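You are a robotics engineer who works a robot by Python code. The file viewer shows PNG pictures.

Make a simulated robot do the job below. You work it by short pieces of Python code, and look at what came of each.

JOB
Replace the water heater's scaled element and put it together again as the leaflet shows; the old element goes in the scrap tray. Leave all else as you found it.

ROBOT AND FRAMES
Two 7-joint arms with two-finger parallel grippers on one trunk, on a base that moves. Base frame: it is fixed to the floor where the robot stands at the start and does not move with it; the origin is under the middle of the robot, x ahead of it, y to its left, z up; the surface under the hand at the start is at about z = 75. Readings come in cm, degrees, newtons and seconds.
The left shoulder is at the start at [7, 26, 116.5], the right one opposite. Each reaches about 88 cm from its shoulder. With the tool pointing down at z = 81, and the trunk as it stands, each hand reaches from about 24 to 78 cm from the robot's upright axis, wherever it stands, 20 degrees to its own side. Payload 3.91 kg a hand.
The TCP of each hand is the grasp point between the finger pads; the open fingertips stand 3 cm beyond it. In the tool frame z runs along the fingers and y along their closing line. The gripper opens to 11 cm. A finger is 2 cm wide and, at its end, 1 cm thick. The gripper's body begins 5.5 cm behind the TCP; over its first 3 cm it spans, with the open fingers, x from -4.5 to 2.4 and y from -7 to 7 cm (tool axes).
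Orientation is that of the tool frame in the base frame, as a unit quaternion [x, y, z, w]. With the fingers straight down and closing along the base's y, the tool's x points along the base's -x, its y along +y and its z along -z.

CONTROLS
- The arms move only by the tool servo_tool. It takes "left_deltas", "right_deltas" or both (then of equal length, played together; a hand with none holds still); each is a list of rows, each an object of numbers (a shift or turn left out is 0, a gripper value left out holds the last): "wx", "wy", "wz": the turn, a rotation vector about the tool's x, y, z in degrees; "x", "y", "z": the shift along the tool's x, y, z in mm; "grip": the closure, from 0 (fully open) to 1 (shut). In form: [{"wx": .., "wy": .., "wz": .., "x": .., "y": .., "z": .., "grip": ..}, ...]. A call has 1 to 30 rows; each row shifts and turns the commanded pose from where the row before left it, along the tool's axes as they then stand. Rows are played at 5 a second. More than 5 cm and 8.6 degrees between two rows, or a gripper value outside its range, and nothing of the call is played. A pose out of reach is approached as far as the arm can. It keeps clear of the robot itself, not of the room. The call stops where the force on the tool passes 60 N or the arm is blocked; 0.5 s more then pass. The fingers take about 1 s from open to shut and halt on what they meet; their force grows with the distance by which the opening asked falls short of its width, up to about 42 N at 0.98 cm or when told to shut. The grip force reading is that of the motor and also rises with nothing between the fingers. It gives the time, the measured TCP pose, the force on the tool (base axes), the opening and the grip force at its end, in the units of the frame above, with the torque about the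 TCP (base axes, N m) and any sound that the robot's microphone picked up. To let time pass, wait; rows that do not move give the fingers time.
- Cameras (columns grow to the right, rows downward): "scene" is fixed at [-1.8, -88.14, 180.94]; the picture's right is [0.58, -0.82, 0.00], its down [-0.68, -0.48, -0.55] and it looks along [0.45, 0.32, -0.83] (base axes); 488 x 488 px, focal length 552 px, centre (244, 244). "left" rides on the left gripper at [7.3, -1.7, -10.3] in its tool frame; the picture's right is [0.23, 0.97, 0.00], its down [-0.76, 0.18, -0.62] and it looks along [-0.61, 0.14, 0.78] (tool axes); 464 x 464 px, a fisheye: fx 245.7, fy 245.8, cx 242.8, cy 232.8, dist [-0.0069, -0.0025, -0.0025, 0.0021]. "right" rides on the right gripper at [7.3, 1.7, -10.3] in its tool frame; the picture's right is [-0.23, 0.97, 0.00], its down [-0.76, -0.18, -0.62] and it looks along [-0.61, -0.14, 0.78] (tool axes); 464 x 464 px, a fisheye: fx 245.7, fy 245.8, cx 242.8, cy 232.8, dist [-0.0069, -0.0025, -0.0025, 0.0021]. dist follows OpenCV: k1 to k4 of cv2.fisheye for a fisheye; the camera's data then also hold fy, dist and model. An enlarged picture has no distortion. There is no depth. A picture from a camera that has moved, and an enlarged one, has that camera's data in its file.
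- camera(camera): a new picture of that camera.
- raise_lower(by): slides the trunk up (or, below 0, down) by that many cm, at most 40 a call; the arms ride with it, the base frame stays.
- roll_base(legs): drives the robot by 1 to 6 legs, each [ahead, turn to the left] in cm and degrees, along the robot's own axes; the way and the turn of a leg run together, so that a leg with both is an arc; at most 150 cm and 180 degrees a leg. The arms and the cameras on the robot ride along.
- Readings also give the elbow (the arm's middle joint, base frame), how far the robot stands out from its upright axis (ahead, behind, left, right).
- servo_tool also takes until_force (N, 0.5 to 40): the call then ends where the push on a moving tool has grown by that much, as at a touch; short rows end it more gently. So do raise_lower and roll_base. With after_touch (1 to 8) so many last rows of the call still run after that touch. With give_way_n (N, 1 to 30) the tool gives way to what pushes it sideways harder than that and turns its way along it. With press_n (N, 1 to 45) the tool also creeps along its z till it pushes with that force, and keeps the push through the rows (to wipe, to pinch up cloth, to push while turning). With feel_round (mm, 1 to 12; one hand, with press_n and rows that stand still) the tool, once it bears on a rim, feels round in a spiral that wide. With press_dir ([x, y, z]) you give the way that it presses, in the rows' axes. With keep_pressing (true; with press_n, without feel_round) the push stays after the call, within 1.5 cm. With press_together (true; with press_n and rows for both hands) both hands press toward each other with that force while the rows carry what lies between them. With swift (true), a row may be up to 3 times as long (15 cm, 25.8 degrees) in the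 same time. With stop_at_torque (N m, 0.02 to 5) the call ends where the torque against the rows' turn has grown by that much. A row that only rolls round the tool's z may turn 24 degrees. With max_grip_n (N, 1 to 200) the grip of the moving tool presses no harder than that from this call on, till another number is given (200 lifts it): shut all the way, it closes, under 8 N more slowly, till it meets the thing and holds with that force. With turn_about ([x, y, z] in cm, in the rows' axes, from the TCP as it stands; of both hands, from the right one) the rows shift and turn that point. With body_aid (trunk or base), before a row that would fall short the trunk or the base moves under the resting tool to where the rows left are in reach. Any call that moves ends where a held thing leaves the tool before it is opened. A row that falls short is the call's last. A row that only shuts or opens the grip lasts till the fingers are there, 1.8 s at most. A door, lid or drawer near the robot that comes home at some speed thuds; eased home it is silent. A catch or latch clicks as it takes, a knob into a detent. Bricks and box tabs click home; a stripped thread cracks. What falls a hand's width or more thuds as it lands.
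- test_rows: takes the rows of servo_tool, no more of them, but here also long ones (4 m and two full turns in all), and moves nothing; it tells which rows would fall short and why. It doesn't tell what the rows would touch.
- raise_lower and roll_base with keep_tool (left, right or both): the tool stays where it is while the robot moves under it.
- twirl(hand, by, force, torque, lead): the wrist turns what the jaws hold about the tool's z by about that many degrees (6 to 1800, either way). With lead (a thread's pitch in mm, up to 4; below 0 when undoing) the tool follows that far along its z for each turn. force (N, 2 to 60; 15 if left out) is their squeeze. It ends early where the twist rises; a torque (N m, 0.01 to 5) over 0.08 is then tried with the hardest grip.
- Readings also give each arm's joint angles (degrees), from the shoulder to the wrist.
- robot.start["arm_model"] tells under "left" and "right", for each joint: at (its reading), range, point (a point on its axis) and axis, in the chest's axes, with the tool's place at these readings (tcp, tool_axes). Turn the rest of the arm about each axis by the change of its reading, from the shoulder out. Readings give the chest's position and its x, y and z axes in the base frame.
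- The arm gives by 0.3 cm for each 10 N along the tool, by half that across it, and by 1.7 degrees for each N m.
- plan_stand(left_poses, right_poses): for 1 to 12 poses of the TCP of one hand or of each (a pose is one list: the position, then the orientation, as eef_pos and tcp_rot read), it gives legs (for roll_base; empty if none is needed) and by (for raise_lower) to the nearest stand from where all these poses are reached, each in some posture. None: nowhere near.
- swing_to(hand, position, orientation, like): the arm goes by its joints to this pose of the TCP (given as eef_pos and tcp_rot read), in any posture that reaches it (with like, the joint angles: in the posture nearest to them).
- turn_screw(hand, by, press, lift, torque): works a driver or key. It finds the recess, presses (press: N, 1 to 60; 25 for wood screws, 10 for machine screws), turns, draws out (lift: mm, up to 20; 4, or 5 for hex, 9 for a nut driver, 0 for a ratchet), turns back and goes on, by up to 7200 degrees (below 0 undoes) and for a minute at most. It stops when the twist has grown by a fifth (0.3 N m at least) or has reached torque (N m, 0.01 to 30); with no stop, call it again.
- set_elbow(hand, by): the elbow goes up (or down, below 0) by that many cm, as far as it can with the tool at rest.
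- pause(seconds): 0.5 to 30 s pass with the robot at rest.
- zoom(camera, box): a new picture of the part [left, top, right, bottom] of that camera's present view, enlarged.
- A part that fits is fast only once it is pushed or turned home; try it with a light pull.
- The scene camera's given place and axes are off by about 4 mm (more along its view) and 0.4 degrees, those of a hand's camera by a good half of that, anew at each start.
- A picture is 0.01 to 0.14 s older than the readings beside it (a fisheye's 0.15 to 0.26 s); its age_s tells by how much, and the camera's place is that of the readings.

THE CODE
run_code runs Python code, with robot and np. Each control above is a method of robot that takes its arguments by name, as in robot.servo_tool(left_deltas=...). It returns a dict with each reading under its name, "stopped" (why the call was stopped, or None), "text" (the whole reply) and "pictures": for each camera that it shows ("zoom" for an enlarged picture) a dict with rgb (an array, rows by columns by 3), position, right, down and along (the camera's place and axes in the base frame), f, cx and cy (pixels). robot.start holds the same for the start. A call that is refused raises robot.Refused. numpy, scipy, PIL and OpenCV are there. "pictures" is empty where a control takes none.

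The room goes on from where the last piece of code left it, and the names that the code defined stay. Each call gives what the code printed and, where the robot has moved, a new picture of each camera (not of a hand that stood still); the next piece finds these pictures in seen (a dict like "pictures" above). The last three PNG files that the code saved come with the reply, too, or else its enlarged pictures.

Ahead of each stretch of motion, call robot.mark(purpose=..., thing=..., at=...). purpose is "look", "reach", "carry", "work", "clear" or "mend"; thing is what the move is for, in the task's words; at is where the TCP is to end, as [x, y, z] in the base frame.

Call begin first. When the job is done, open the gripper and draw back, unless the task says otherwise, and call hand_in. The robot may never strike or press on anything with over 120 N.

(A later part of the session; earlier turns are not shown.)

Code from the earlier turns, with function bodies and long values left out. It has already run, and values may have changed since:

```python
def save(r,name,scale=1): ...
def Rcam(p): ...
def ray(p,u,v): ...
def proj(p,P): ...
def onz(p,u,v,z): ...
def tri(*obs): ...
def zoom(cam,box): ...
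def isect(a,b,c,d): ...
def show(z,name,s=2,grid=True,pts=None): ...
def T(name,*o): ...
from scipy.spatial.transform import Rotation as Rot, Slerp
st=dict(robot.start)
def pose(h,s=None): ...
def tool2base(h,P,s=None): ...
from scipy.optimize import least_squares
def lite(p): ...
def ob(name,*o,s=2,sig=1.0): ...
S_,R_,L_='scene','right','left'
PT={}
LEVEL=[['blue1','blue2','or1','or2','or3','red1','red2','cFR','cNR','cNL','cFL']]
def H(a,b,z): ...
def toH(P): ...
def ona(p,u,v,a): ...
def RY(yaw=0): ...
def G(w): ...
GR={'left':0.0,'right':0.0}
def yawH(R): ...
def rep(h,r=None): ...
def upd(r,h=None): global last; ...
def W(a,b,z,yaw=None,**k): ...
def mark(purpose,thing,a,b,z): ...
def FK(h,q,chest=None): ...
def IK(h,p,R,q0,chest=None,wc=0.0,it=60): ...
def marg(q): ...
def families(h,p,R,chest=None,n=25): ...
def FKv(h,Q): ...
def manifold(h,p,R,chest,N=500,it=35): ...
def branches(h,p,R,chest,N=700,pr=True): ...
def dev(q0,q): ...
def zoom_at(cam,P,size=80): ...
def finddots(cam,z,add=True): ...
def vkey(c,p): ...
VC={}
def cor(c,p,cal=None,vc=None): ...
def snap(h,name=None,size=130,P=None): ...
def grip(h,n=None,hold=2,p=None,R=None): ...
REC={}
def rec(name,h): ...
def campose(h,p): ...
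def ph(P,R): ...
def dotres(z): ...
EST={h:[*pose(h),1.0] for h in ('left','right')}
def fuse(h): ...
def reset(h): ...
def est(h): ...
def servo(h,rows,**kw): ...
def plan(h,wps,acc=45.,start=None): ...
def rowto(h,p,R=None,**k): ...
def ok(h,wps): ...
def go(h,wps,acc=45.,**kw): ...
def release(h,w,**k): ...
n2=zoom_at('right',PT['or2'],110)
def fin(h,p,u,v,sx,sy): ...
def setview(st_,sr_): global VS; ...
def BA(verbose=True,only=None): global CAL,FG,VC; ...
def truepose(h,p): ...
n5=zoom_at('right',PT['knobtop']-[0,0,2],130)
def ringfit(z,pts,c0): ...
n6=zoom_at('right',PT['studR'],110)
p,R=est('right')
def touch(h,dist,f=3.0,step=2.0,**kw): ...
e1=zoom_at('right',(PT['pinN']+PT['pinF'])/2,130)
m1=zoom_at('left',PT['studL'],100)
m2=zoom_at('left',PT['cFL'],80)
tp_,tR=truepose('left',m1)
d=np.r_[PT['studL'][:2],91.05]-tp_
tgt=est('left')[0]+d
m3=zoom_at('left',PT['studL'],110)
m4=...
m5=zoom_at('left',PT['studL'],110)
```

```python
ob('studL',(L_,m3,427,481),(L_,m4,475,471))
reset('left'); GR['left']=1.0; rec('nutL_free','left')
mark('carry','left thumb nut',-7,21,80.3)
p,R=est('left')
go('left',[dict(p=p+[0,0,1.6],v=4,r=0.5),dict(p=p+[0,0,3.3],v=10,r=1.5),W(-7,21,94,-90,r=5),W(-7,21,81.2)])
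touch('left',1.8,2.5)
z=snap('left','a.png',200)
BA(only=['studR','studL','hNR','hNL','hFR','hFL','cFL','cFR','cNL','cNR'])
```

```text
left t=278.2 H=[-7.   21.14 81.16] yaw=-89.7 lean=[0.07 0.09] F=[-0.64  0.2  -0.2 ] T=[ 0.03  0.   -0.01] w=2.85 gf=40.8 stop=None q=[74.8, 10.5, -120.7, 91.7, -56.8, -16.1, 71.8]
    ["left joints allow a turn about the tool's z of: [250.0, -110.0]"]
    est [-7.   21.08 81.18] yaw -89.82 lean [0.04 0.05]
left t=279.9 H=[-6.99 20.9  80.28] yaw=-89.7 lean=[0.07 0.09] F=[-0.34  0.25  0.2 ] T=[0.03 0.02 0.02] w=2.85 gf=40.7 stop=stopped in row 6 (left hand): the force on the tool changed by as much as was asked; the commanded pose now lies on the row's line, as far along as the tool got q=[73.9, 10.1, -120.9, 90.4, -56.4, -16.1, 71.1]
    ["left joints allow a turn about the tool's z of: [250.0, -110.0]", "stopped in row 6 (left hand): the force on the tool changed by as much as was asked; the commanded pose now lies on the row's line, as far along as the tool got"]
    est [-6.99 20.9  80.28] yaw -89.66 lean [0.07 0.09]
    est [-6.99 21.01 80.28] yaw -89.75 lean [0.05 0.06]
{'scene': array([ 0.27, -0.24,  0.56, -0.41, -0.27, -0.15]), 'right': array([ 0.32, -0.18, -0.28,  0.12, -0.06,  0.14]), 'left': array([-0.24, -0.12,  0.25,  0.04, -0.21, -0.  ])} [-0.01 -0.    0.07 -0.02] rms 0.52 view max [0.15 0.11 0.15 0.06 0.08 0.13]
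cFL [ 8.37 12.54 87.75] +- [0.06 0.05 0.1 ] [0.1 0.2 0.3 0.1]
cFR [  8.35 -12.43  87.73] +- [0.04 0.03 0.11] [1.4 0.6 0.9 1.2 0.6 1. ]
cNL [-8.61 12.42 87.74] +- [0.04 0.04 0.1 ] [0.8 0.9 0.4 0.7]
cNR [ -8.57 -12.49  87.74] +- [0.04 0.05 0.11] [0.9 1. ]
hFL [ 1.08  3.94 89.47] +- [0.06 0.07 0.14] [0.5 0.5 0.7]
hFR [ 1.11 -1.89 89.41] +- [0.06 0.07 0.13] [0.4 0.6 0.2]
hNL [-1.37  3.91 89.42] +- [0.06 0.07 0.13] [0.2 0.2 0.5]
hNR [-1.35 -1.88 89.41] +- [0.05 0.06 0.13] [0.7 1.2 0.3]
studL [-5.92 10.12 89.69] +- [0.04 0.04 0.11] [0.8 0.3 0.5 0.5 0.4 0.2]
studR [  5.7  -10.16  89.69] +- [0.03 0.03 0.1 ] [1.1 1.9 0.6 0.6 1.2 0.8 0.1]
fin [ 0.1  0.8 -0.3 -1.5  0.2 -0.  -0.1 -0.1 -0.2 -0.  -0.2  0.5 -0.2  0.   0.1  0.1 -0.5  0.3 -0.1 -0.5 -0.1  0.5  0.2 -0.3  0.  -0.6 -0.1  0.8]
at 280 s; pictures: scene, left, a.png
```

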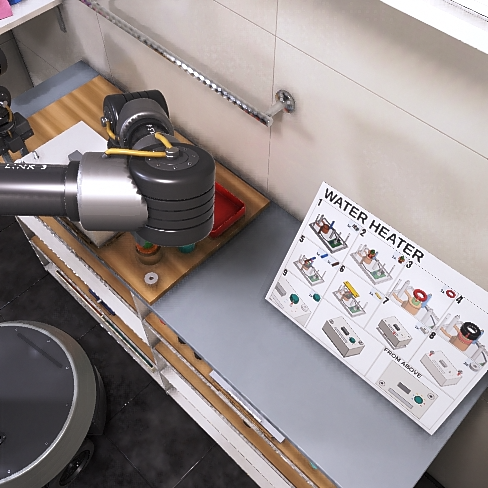

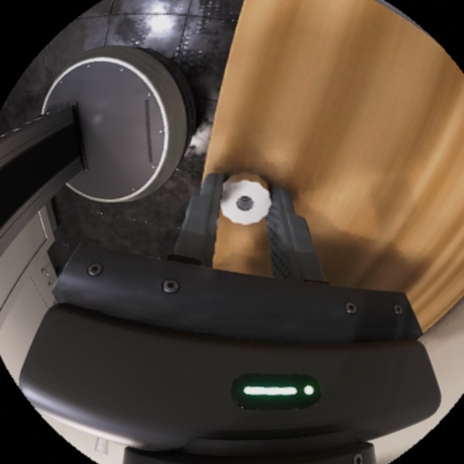

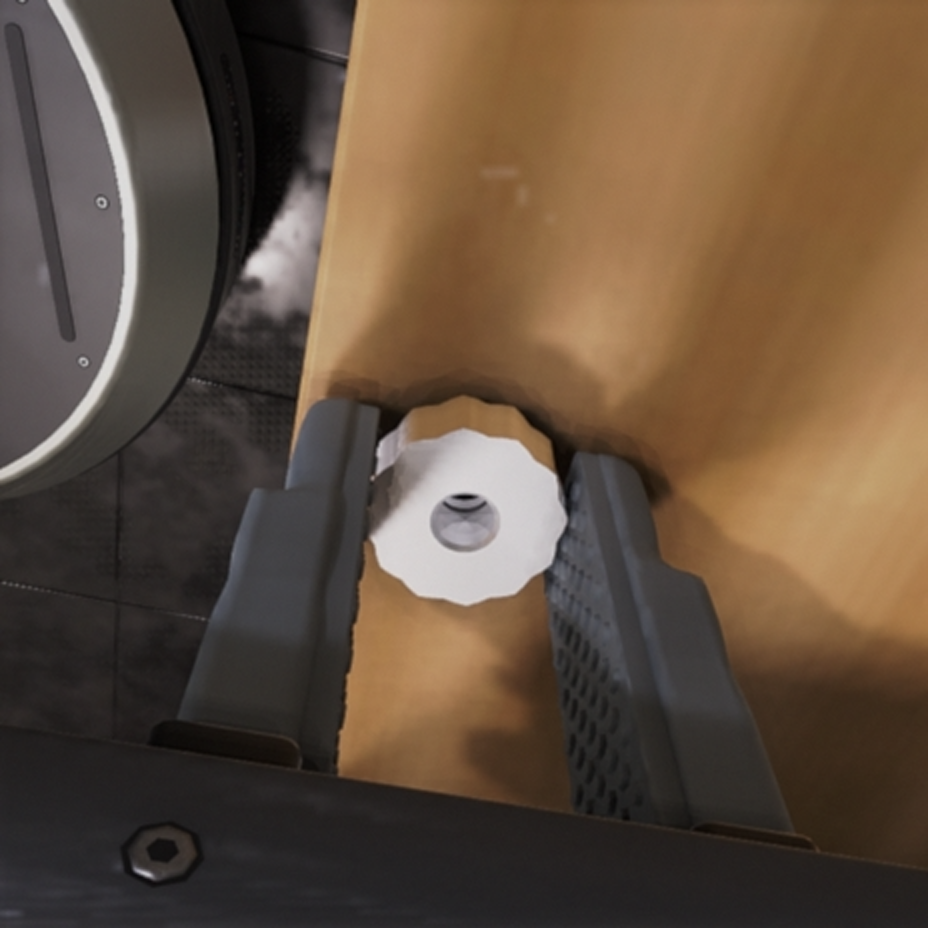

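```python
REC['nutL_off']=(*est('left'),2.85)
mark('clear','left thumb nut',-7,21,90)
release('left',4.4)
mark('reach','cover',-0.12,0.4,91.05)
go('left',[W(-7,21,96,v=16,r=5),W(-0.12,0.4,96,-90,w=4.6,r=2.5),W(-0.12,0.4,91.05,v=8)])
c0=snap('left','a.png',200)
```

```text
left t=280.4 H=[-7.03 21.06 80.38] yaw=-89.7 lean=[0.07 0.09] F=[-1.29 -0.81 -0.4 ] T=[ 0.03  0.02 -0.01] w=4.36 gf=0.1 stop=None q=[73.9, 10.2, -120.9, 90.5, -56.4, -16.2, 71.1]
    ["left joints allow a turn about the tool's z of: [250.0, -110.0]"]
    est [-7.01 21.03 80.32] yaw -89.72 lean [0.06 0.07]
left t=284.0 H=[-0.21  0.14 91.16] yaw=-90.2 lean=[-0.24 -0.1 ] F=[0.  0.  0.6] T=[-0.01 -0.03  0.05] w=4.56 gf=0.0 stop=None q=[83.2, -20.7, -114.8, 62.7, -67.1, 4.4, 76.3]
    ["left joints allow a turn about the tool's z of: [250.0, -100.0]"]
    est [-0.15  0.31 91.09] yaw -90.08 lean [-0.08 -0.03]
at 284 s; pictures: scene, left, a.png
```

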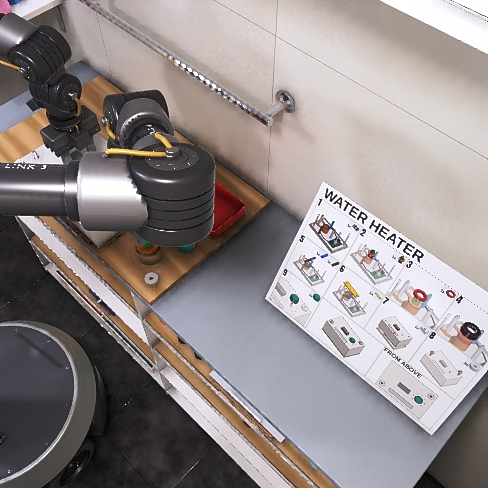

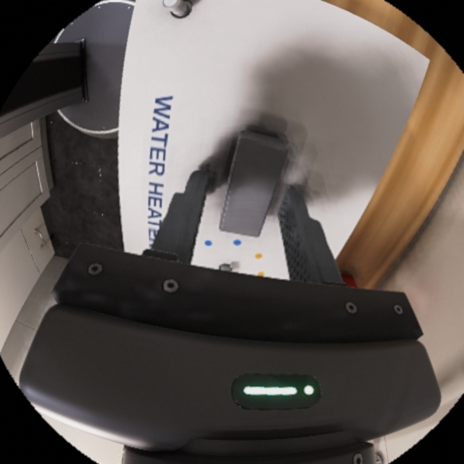

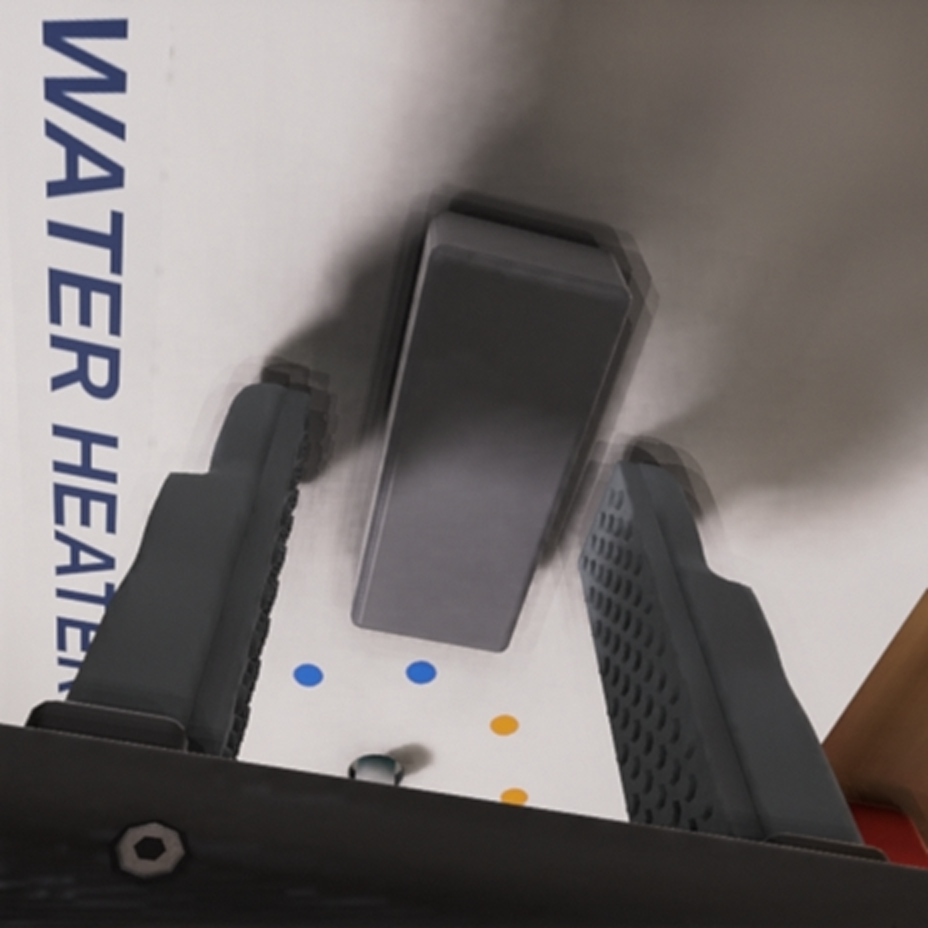

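```python
grip('left',n=200)
REC['cover_on']=(*est('left'),st['left_gripper_width']); rec('cover_on_m','left')
cF=robot.camera(camera='left')['pictures']['left']
c1=zoom_at('left',PT['studL'],80); show(cor(L_,c1),'a.png',pts=[PT['studL']])
c2=snap('left',None,200)
c3=zoom_at('left',PT['cFL'],80)
mark('carry','cover',8.9,25,91)
p,R=est('left')
go('left',[dict(p=p+[0,0,3],v=3)],until_force=25)
c4=zoom_at('left',PT['studL'],80); show(cor(L_,c4),'b.png',pts=[PT['studL']])
c5=snap('left','c.png',200)
```

```text
left t=285.2 H=[-0.18  0.12 91.16] yaw=-90.2 lean=[-0.09  0.07] F=[ 0.38 -0.45  0.3 ] T=[-0.17 -0.31  0.01] w=2.54 gf=42.6 stop=None q=[83.2, -20.7, -114.8, 62.6, -67.2, 4.5, 76.3]
    ["left joints allow a turn about the tool's z of: [250.0, -100.0]"]
    est [-0.16  0.25 91.11] yaw -90.13 lean [-0.08  0.  ]
left t=287.0 H=[-0.2   0.38 94.03] yaw=-90.2 lean=[-0.16 -0.01] F=[ 0.07  0.82 -2.7 ] T=[ 0.03 -0.02  0.02] w=2.54 gf=42.4 stop=None q=[87.3, -19.7, -113.1, 67.0, -68.5, 6.3, 79.1]
    ["left joints allow a turn about the tool's z of: [260.0, -100.0]"]
    est [-0.17  0.29 94.08] yaw -90.16 lean [-0.11 -0.  ]
at 287 s; pictures: scene, left, a.png, b.png, c.png
```

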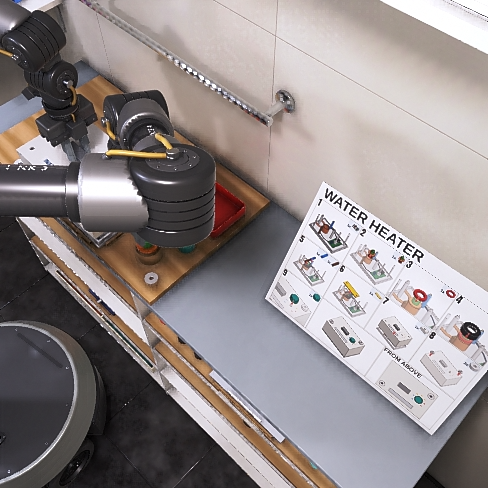

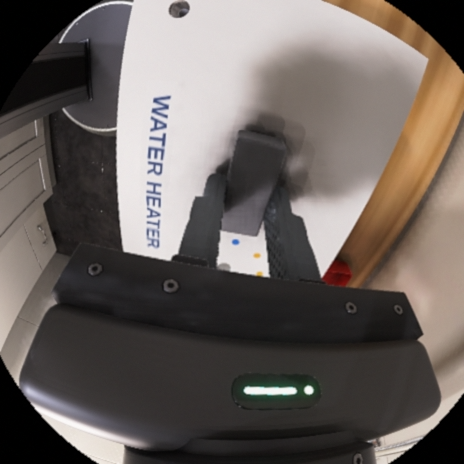

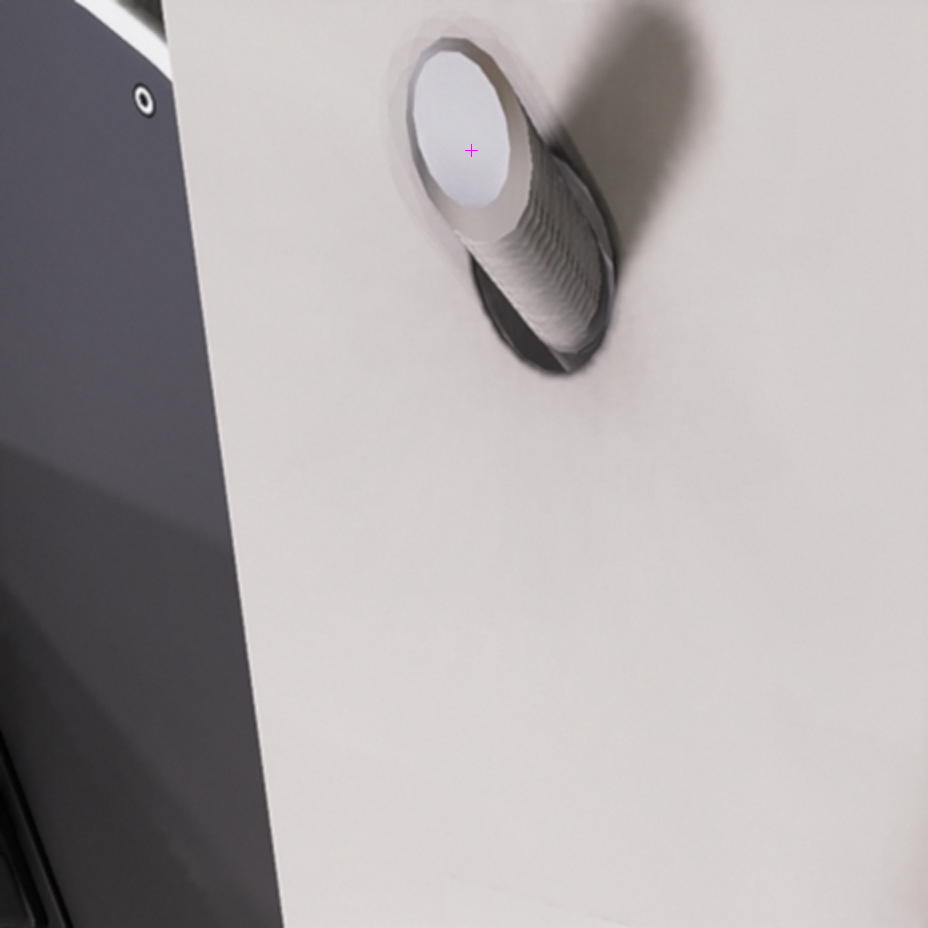

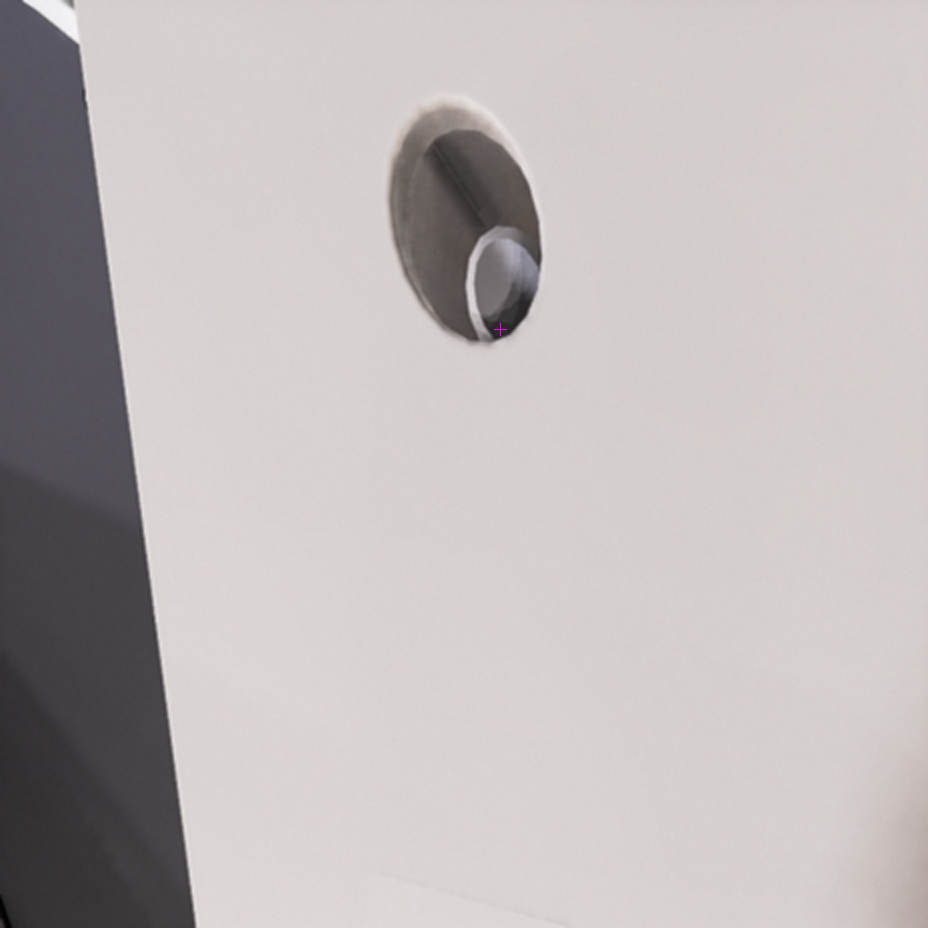

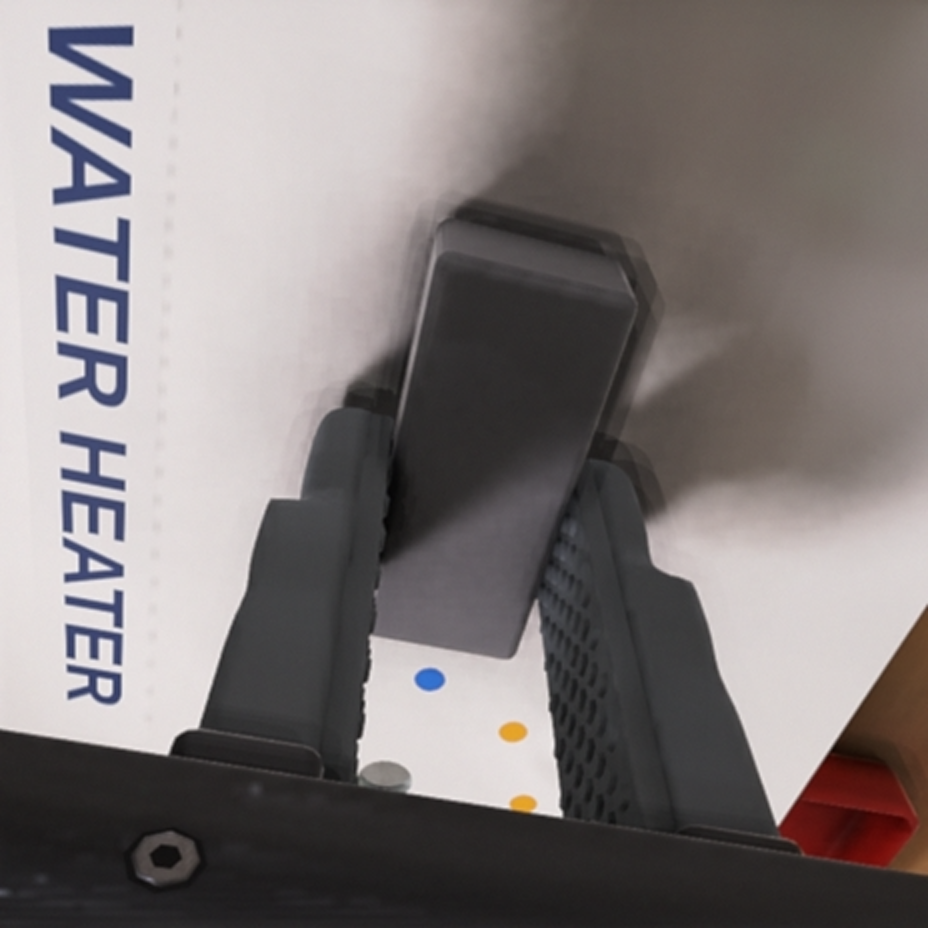

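```python
REC['cover_up']=(*est('left'),2.54)
p,R=est('left'); Rput=Rot.from_euler('z',90,degrees=True)*R
mark('carry','cover',9.3,25,90.3)
go('left',[dict(p=np.r_[p[:2],105.8],v=12,r=1.5),dict(p=H(9.3,25,105.8),R=Rput,v=16,r=2.5),dict(p=H(9.3,25,91.6),v=14)])
touch('left',2.2,3)
z=zoom('scene',[0,70,200,270]); show(z,'a.png')
```

```text
left t=293.1 H=[ 9.32 25.17 91.57] yaw=-0.2 lean=[ 0.38 -0.43] F=[-0.58 -0.19 -3.6 ] T=[ 0.   -0.03  0.01] w=2.54 gf=42.5 stop=None q=[85.6, 6.3, -116.0, 62.5, -63.7, 7.8, 139.7]
    ["left joints allow a turn about the tool's z of: [330.0, -40.0]"]
    est [ 9.3 25.  91.6] yaw -0.16 lean [-0.   -0.11]
left t=295.2 H=[ 9.26 25.24 90.48] yaw=-0.3 lean=[ 0.25 -0.33] F=[ 0.09  0.72 -2.7 ] T=[ 0.03  0.02 -0.02] w=2.54 gf=41.9 stop=stopped in row 8 (left hand): the force on the tool changed by as much as was asked; the commanded pose now lies on the row's line, as far along as the tool got q=[84.3, 5.9, -116.3, 61.1, -63.1, 7.5, 139.0]
    ["left joints allow a turn about the tool's z of: [330.0, -50.0]", "stopped in row 8 (left hand): the force on the tool changed by as much as was asked; the commanded pose now lies on the row's line, as far along as the tool got"]
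    est [ 9.26 25.24 90.48] yaw -0.30 lean [ 0.25 -0.33]
    est [ 9.29 25.07 90.48] yaw -0.20 lean [ 0.08 -0.18]
at 295 s; pictures: scene, left, a.png
```

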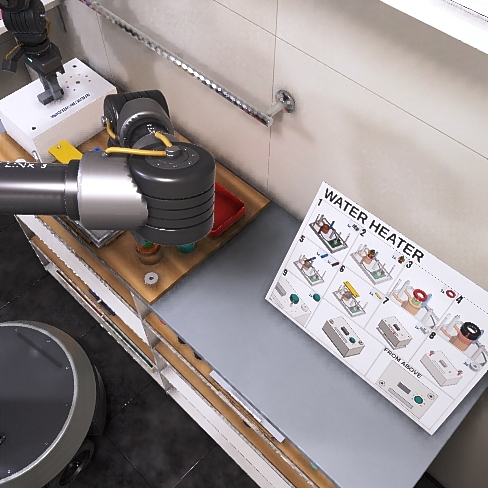

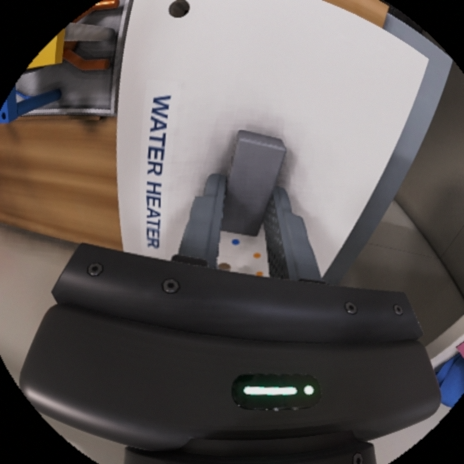

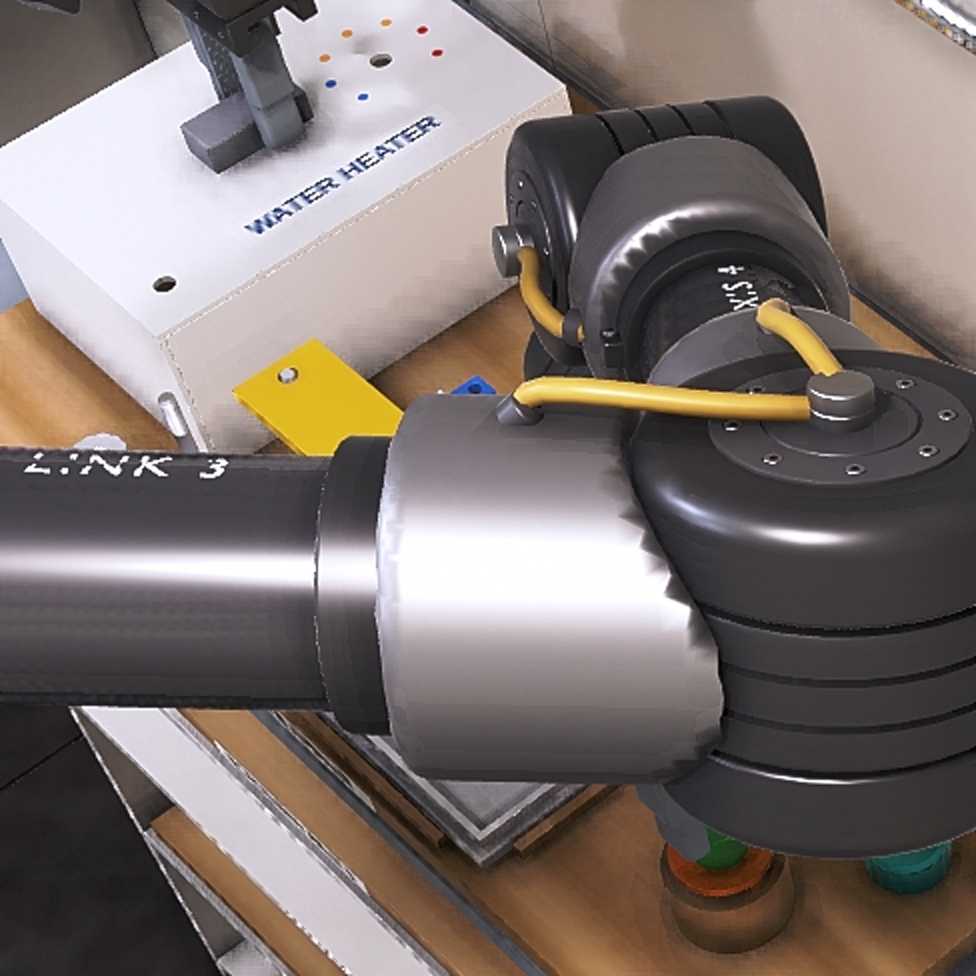

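```python
mark('clear','cover',9.3,25,104)
servo('left',[{'z':0.8},{'grip':G(4.8)}])
REC['cover_off']=(*est('left'),2.54)
c6=snap('left',None,200); c7=zoom_at('left',H(0,19,87),80)
p,R=est('left')
go('left',[dict(p=p+[0,0,14],v=16)])
l1=zoom_at('left',H(0,3,84),130); show(l1,'a.png')
```

```text
left t=295.9 H=[ 9.2  25.2  90.44] yaw=-0.3 lean=[ 0.25 -0.33] F=[-0.02  0.1  -0.1 ] T=[-0.    0.01  0.  ] w=4.75 gf=0.0 stop=None q=[84.2, 6.0, -116.2, 61.3, -63.1, 7.3, 139.0]
    ["left joints allow a turn about the tool's z of: [330.0, -50.0]"]
    est [ 9.26 25.11 90.41] yaw -0.24 lean [ 0.14 -0.23]
left t=297.7 H=[  9.29  25.04 104.39] yaw=-0.3 lean=[ 0.49 -0.42] F=[-0.39 -0.06  0.1 ] T=[-0.02  0.02  0.  ] w=4.75 gf=0.0 stop=None q=[100.7, 9.4, -113.5, 74.4, -71.2, 15.8, 146.1]
    ["left joints allow a turn about the tool's z of: [330.0, -30.0]"]
    est [  9.27  25.09 104.41] yaw -0.26 lean [ 0.25 -0.29]
at 298 s; pictures: scene, left, a.png
```

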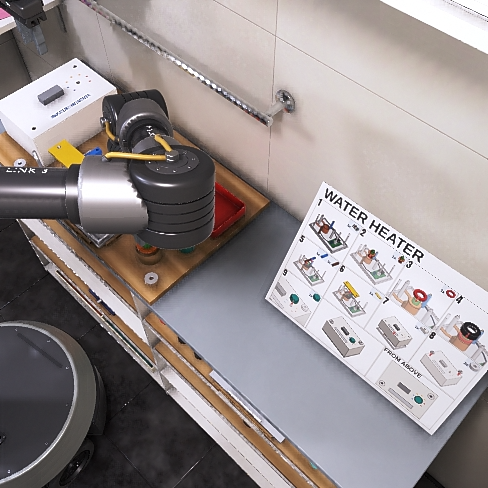

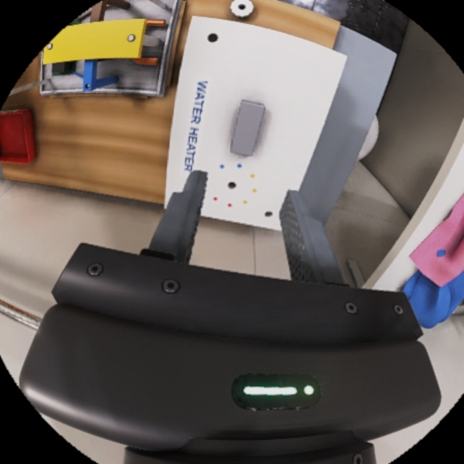

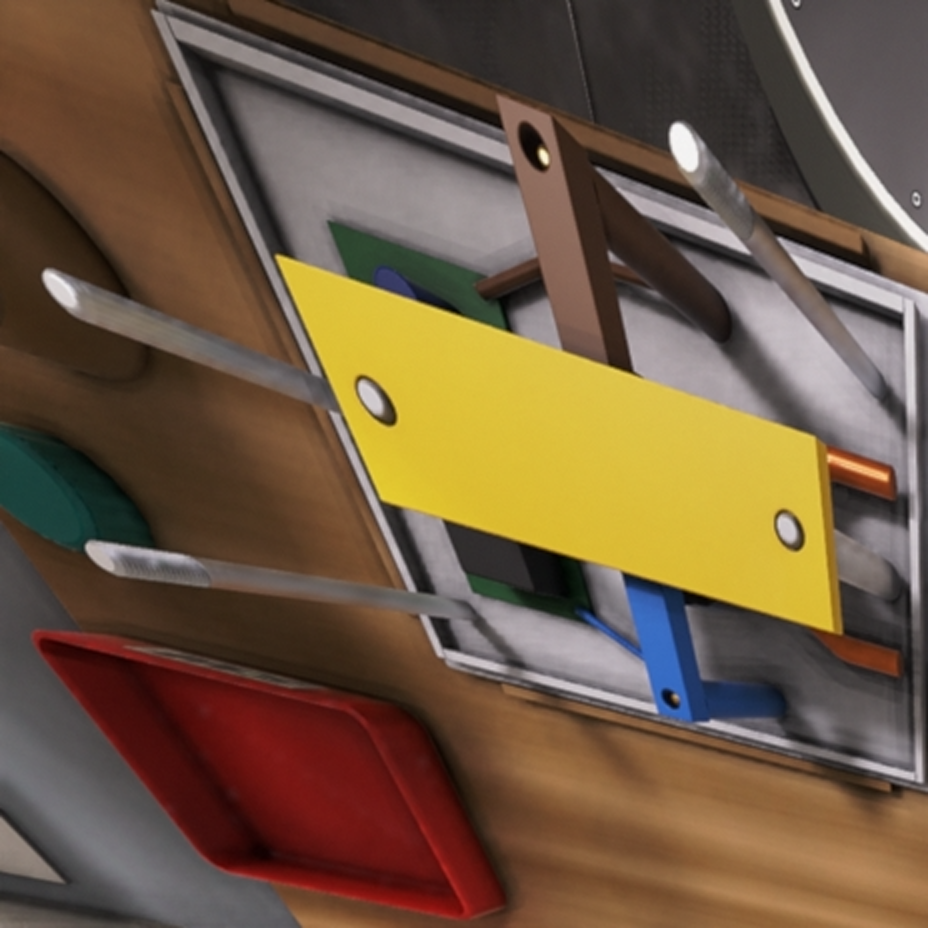

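```python
lc=cor(L_,l1)
for z_ in (86,86.5,87): print(z_,[toH(onz(lc,u/2,v/2,z_)) for u,v in [(371,398),(787,528),(275,254),(816,436),(833,633),(381,499)]])
l2=zoom_at('left',H(0,3.5,86),100); show(l2,'c.png')
mark('reach','yellow plate',0,3.5,95)
go('right',[W(0,3.5,97,-90,w=6,r=2),W(0,3.5,95)])
p1=zoom_at('right',H(0,3.5,86),200); show(p1,'a.png')
z=zoom_at('scene',H(0,2,84),120); show(z,'b.png'); sP=z
```

```text
86 [array([-0.08, -2.94, 86.  ]), array([-0.1,  9.8, 86. ]), array([-2.48, -4.02, 86.  ]), array([-2.51, 11.11, 86.  ]), array([ 2.42, 11.07, 86.  ]), array([ 2.37, -4.02, 86.  ])]
86.5 [array([-0.04, -2.48, 86.5 ]), array([-0.06, 10.04, 86.5 ]), array([-2.4 , -3.54, 86.5 ]), array([-2.43, 11.33, 86.5 ]), array([ 2.41, 11.29, 86.5 ]), array([ 2.36, -3.54, 86.5 ])]
87 [array([-0.01, -2.02, 87.  ]), array([-0.03, 10.28, 87.  ]), array([-2.32, -3.06, 87.  ]), array([-2.35, 11.54, 87.  ]), array([ 2.41, 11.5 , 87.  ]), array([ 2.36, -3.06, 87.  ])]
right t=300.3 H=[-0.3   3.63 94.85] yaw=-90.1 lean=[0.32 0.03] F=[-0.58 -0.8  -0.5 ] T=[ 0.   -0.02  0.  ] w=5.91 gf=0.0 stop=None q=[89.0, 9.2, -110.4, 98.1, -69.8, -4.1, -82.4]
    ["right joints allow a turn about the tool's z of: [250.0, -100.0]"]
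    est [-0.1   3.54 94.95] yaw -90.02 lean [0.11 0.01]
at 300 s; pictures: scene, right, c.png, a.png, b.png
```

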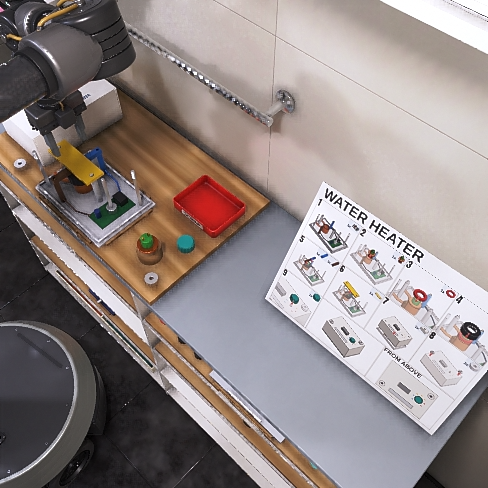

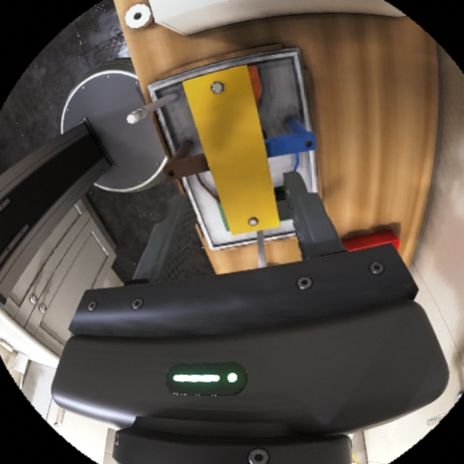

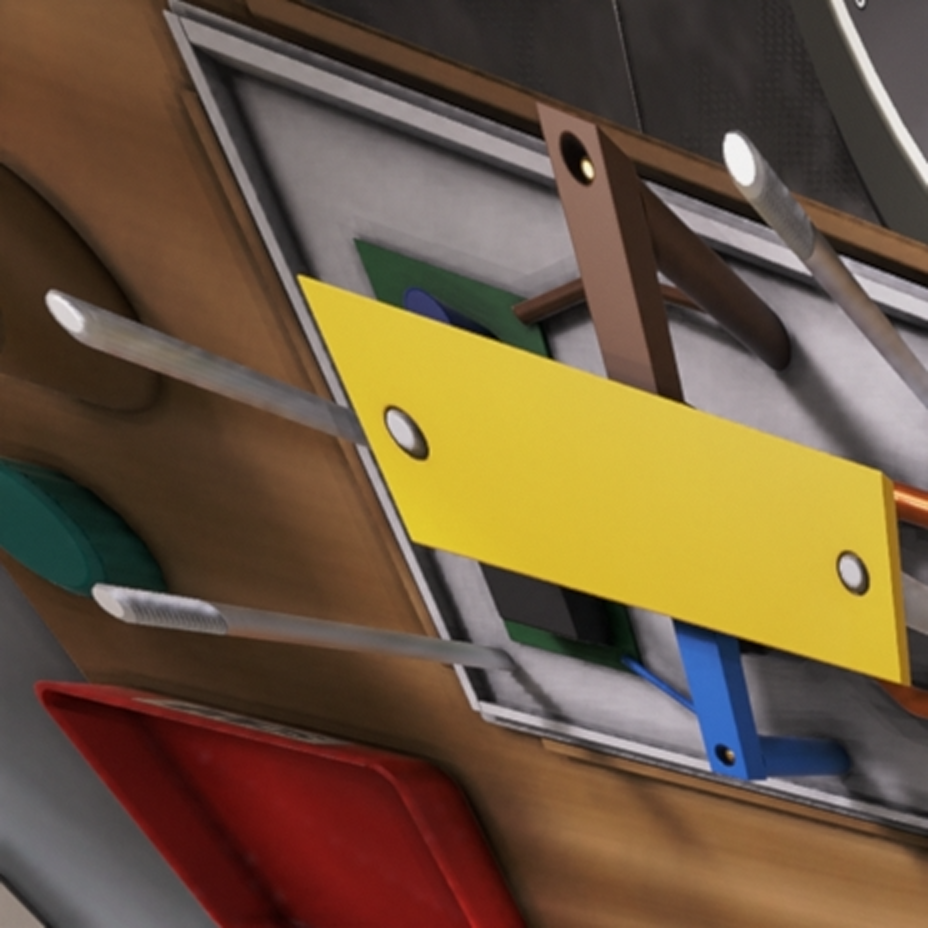

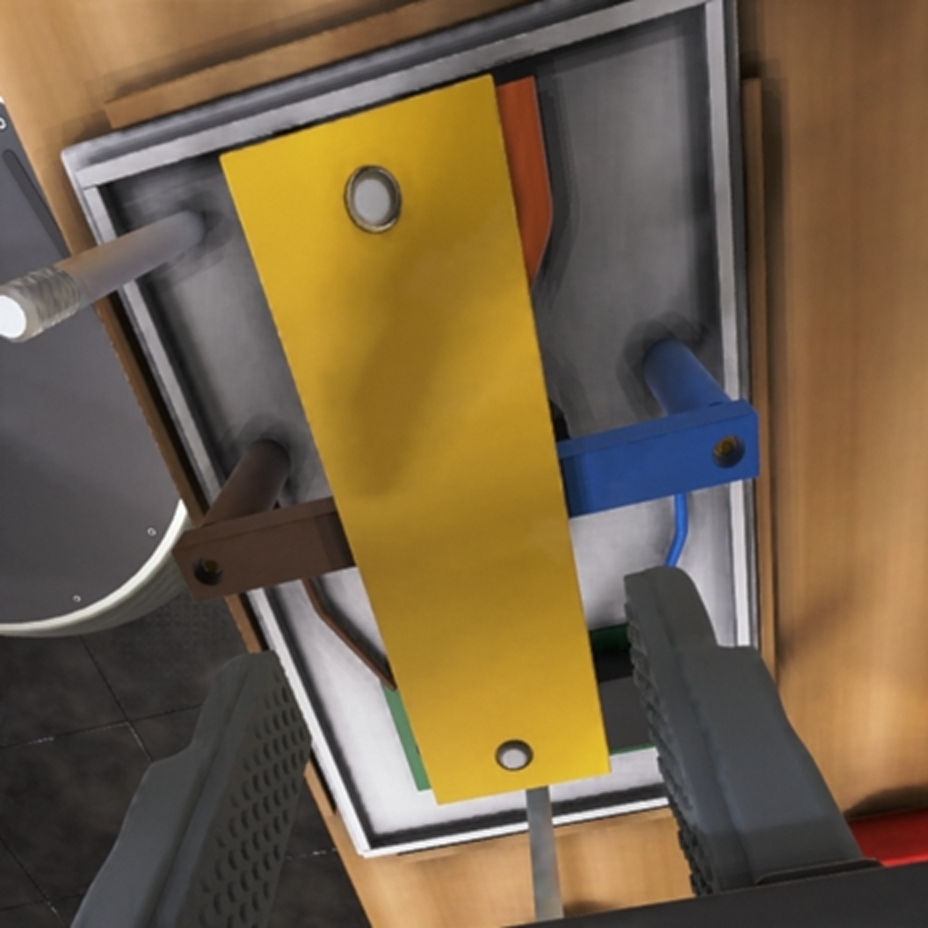

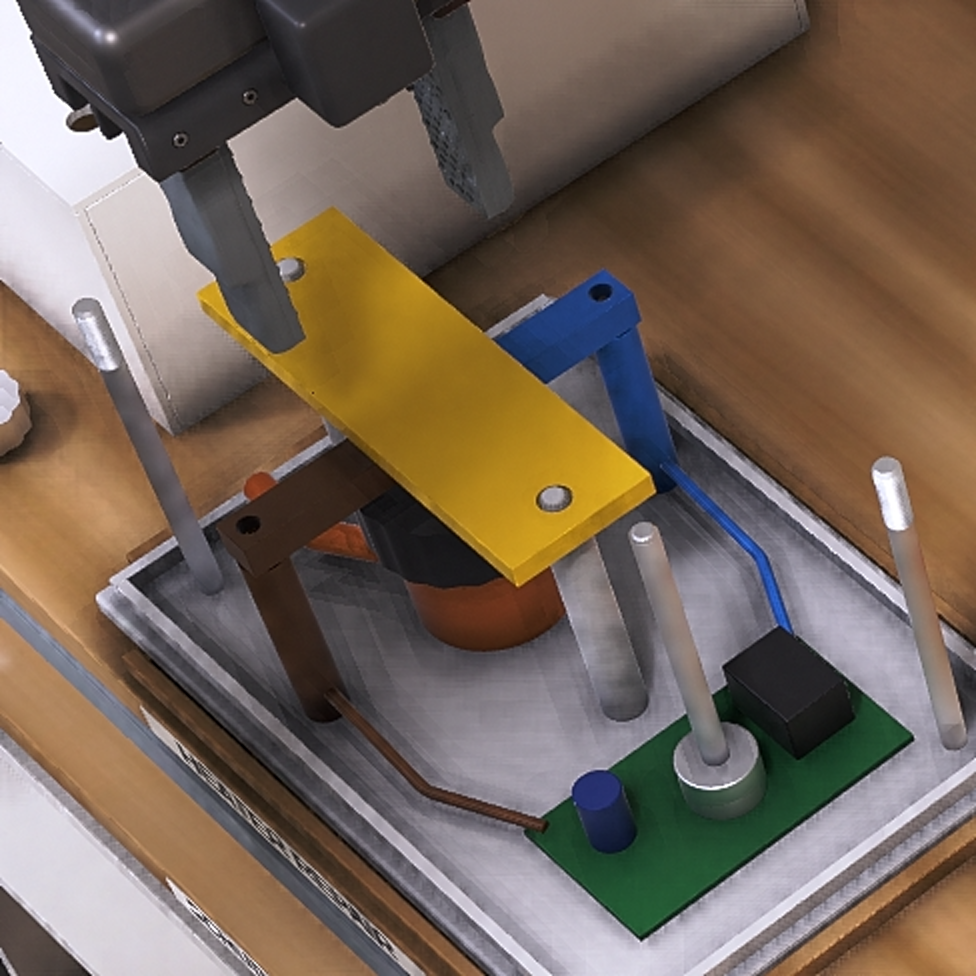

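```python
ob('pegL',(L_,l1,787,528),(R_,p1,372,198),(S_,sP,289,266))
ob('pegR',(L_,l1,371,398),(R_,p1,513,756),(S_,sP,553,495))
ob('yNL',(L_,l1,816,436),(R_,p1,221,156),(S_,sP,198,293))
ob('yFL',(L_,l1,833,633),(R_,p1,493,74),(S_,sP,332,207))
ob('yNR',(L_,l1,275,254),(R_,p1,438,804),(S_,sP,514,569))
ob('yFR',(L_,l1,381,499),(R_,p1,610,771),(S_,sP,651,474))
ob('studL',(L_,l1,683,144),(R_,p1,8,317),(S_,sP,85,307),sig=1.5)
ob('studR',(L_,l1,100,555),(S_,sP,886,467),sig=1.5)
ob('shaft',(L_,l1,59,288),(S_,sP,642,532),(R_,n2,771,525),(R_,n5,518,620))
ob('brH',(L_,l1,533,146),(R_,p1,207,571),(S_,sP,248,524))
ob('blH',(L_,l1,671,697),(R_,p1,728,451),(S_,sP,601,291))
ob('brC1',(L_,l1,496,95),(R_,p1,194,602),(S_,sP,243,554),sig=1.5)
ob('brC2',(L_,l1,552,115),(R_,p1,172,551),(S_,sP,218,525),sig=1.5)
ob('blC1',(L_,l1,662,718),(R_,p1,759,476),(S_,sP,633,293),sig=1.5)
ob('blC2',(L_,l1,693,724),(R_,p1,757,414),(S_,sP,606,269),sig=1.5)
LEVEL.append(['yNL','yFL','yNR','yFR'])
BA(only=['pegL','pegR','yNL','yFL','yNR','yFR','studL','studR','shaft','brH','blH','brC1','brC2','blC1','blC2','knobtop'])
print(ph(*truepose('right',p1)))
def onvert(c,p,u,v,P):
    """height at which the ray passes the vertical through P"""
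    q=cor(c,p); d=ray(q,u/2,v/2); o=q['position']; t=(P[:2]-o[:2])@d[:2]/(d[:2]@d[:2]); return (o+d*t)[2]
print('plate bottom',onvert(S_,sP,518,587,PT['yNR']),onvert(S_,sP,655,491,PT['yFR']),'link bottom',onvert(S_,sP,640,321,PT['blC1']),onvert(S_,sP,254,580,PT['brC1']))
```

```text
{'scene': array([ 0.31, -0.24,  0.62, -0.4 , -0.24, -0.14]), 'right': array([ 0.31, -0.17, -0.29,  0.11, -0.11,  0.16]), 'left': array([-0.23, -0.12,  0.24,  0.04, -0.18,  0.01])} [-0.01  0.    0.07 -0.02] rms 0.52 view max [0.16 0.11 0.15 0.07 0.09 0.12]
blC1 [ 6.7   3.38 85.78] +- [0.06 0.06 0.14] [1.6 1.2 0.4]
blC2 [ 6.68  4.69 85.81] +- [0.06 0.06 0.14] [0.6 0.7 0.5]
blH [ 6.01  4.06 85.87] +- [0.04 0.05 0.12] [0.9 0.4 1. ]
brC1 [-6.78  3.34 85.72] +- [0.05 0.06 0.13] [0.7 0.5 0.6]
brC2 [-6.74  4.68 85.78] +- [0.05 0.06 0.13] [0.4 0.1 0.3]
brH [-6.13  4.04 85.84] +- [0.04 0.04 0.11] [0.1 0.2 0.1]
knobtop [-0.17 -6.99 89.74] +- [0.04 0.04 0.12] [0.8 1.4 0.8 1.1]
pegL [-0.04 10.22 87.  ] +- [0.04 0.04 0.12] [0.6 0.3 0.6]
pegR [-0.05 -2.12 86.96] +- [0.04 0.05 0.11] [0.3 0.4 0.3]
shaft [-0.12 -6.97 89.29] +- [0.03 0.03 0.1 ] [0.4 1.2 0.6 0.4]
studL [-5.91 10.15 89.65] +- [0.03 0.03 0.1 ] [0.9 0.5 0.9 0.3 0.5 0.1 0.9 1.3 1.3]
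studR [  5.71 -10.16  89.68] +- [0.03 0.03 0.1 ] [1.4 2.  0.6 0.6 1.2 0.7 0.2 0.3 0.6]
yFL [ 2.35 11.38 86.81] +- [0.04 0.04 0.11] [0.4 0.5 1.3]
yFR [ 2.34 -3.32 86.81] +- [0.04 0.05 0.11] [0.4 0.6 0.6]
yNL [-2.39 11.37 86.81] +- [0.04 0.04 0.11] [0.7 0.1 0.4]
yNR [-2.38 -3.35 86.8 ] +- [0.04 0.05 0.11] [0.4 0.4 0.8]
fin [ 0.   0.8 -0.5 -1.5  0.2 -0.2 -0.1 -0.3 -0.3  0.  -0.2  0.6 -0.2  0.1  0.1  0.2 -0.4  0.3 -0.1 -0.6 -0.2  0.4  0.1 -0.2  0.  -0.6 -0.1  0.8]
[-0.07  3.72 94.94] yaw -90.20 lean [ 0.39 -0.07]
plate bottom 86.08721319427063 86.1423623988342 link bottom 84.69529234366753 84.62875009832075
at 300 s; pictures: none, as the robot has not moved
```

```python
def locate(h,pics_pts,add=True):
    """fit this view alone from known points: returns true tool pose. pics_pts: (pic,name,u,v) in shown (2x) px"""
    p0=pics_pts[0][0]; k=vkey(h,p0)
    def f(x):
        r=[(proj(cor(h,p,vc={k:x}),PT[n] if isinstance(n,str) else n)-[u/2,v/2])/1.0 for p,n,u,v in pics_pts]
        return np.r_[np.concatenate(r),x/VS]
    s=least_squares(f,np.zeros(6)); VC[k]=s.x; P,R=truepose(h,p0)
    print('true',ph(P,R),'res',s.fun[:-6].round(1),'| est',ph(*est(h))); return P,R
def bias(h,P,R,K=0.6):
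    p,Re,v=EST[h]; EST[h]=[p+K*(P-p),Re*Rot.from_rotvec(K*(Re.inv()*R).as_rotvec()),0.3]
bias('right',*truepose('right',p1))
mark('reach','yellow plate',-0.03,4.05,89.08)
go('right',[W(-0.03,4.05,91,-90,v=8,r=1),W(-0.03,4.05,89.08,v=4)])
p2=zoom_at('right',H(0,4,86.5),260); show(cor(R_,p2),'a.png',pts=[PT[n] for n in ('pegL','pegR','yNL','yFL','blH','brH')])
z=zoom_at('scene',H(0,4,86),81); show(z,'b.png')
z=zoom_at('left',H(0,4,86),80); show(z,'c.png')
```

```text
right t=301.9 H=[-0.04  4.13 88.94] yaw=-90.1 lean=[ 0.25 -0.06] F=[ 0.3   0.66 -0.4 ] T=[-0.01  0.03  0.  ] w=5.91 gf=0.0 stop=None q=[82.7, 7.4, -113.6, 91.0, -65.5, -7.9, -87.4]
    ["right joints allow a turn about the tool's z of: [260.0, -100.0]"]
    est [-0.03  4.08 89.04] yaw -90.02 lean [ 0.08 -0.02]
at 302 s; pictures: scene, right, a.png, b.png, c.png
```

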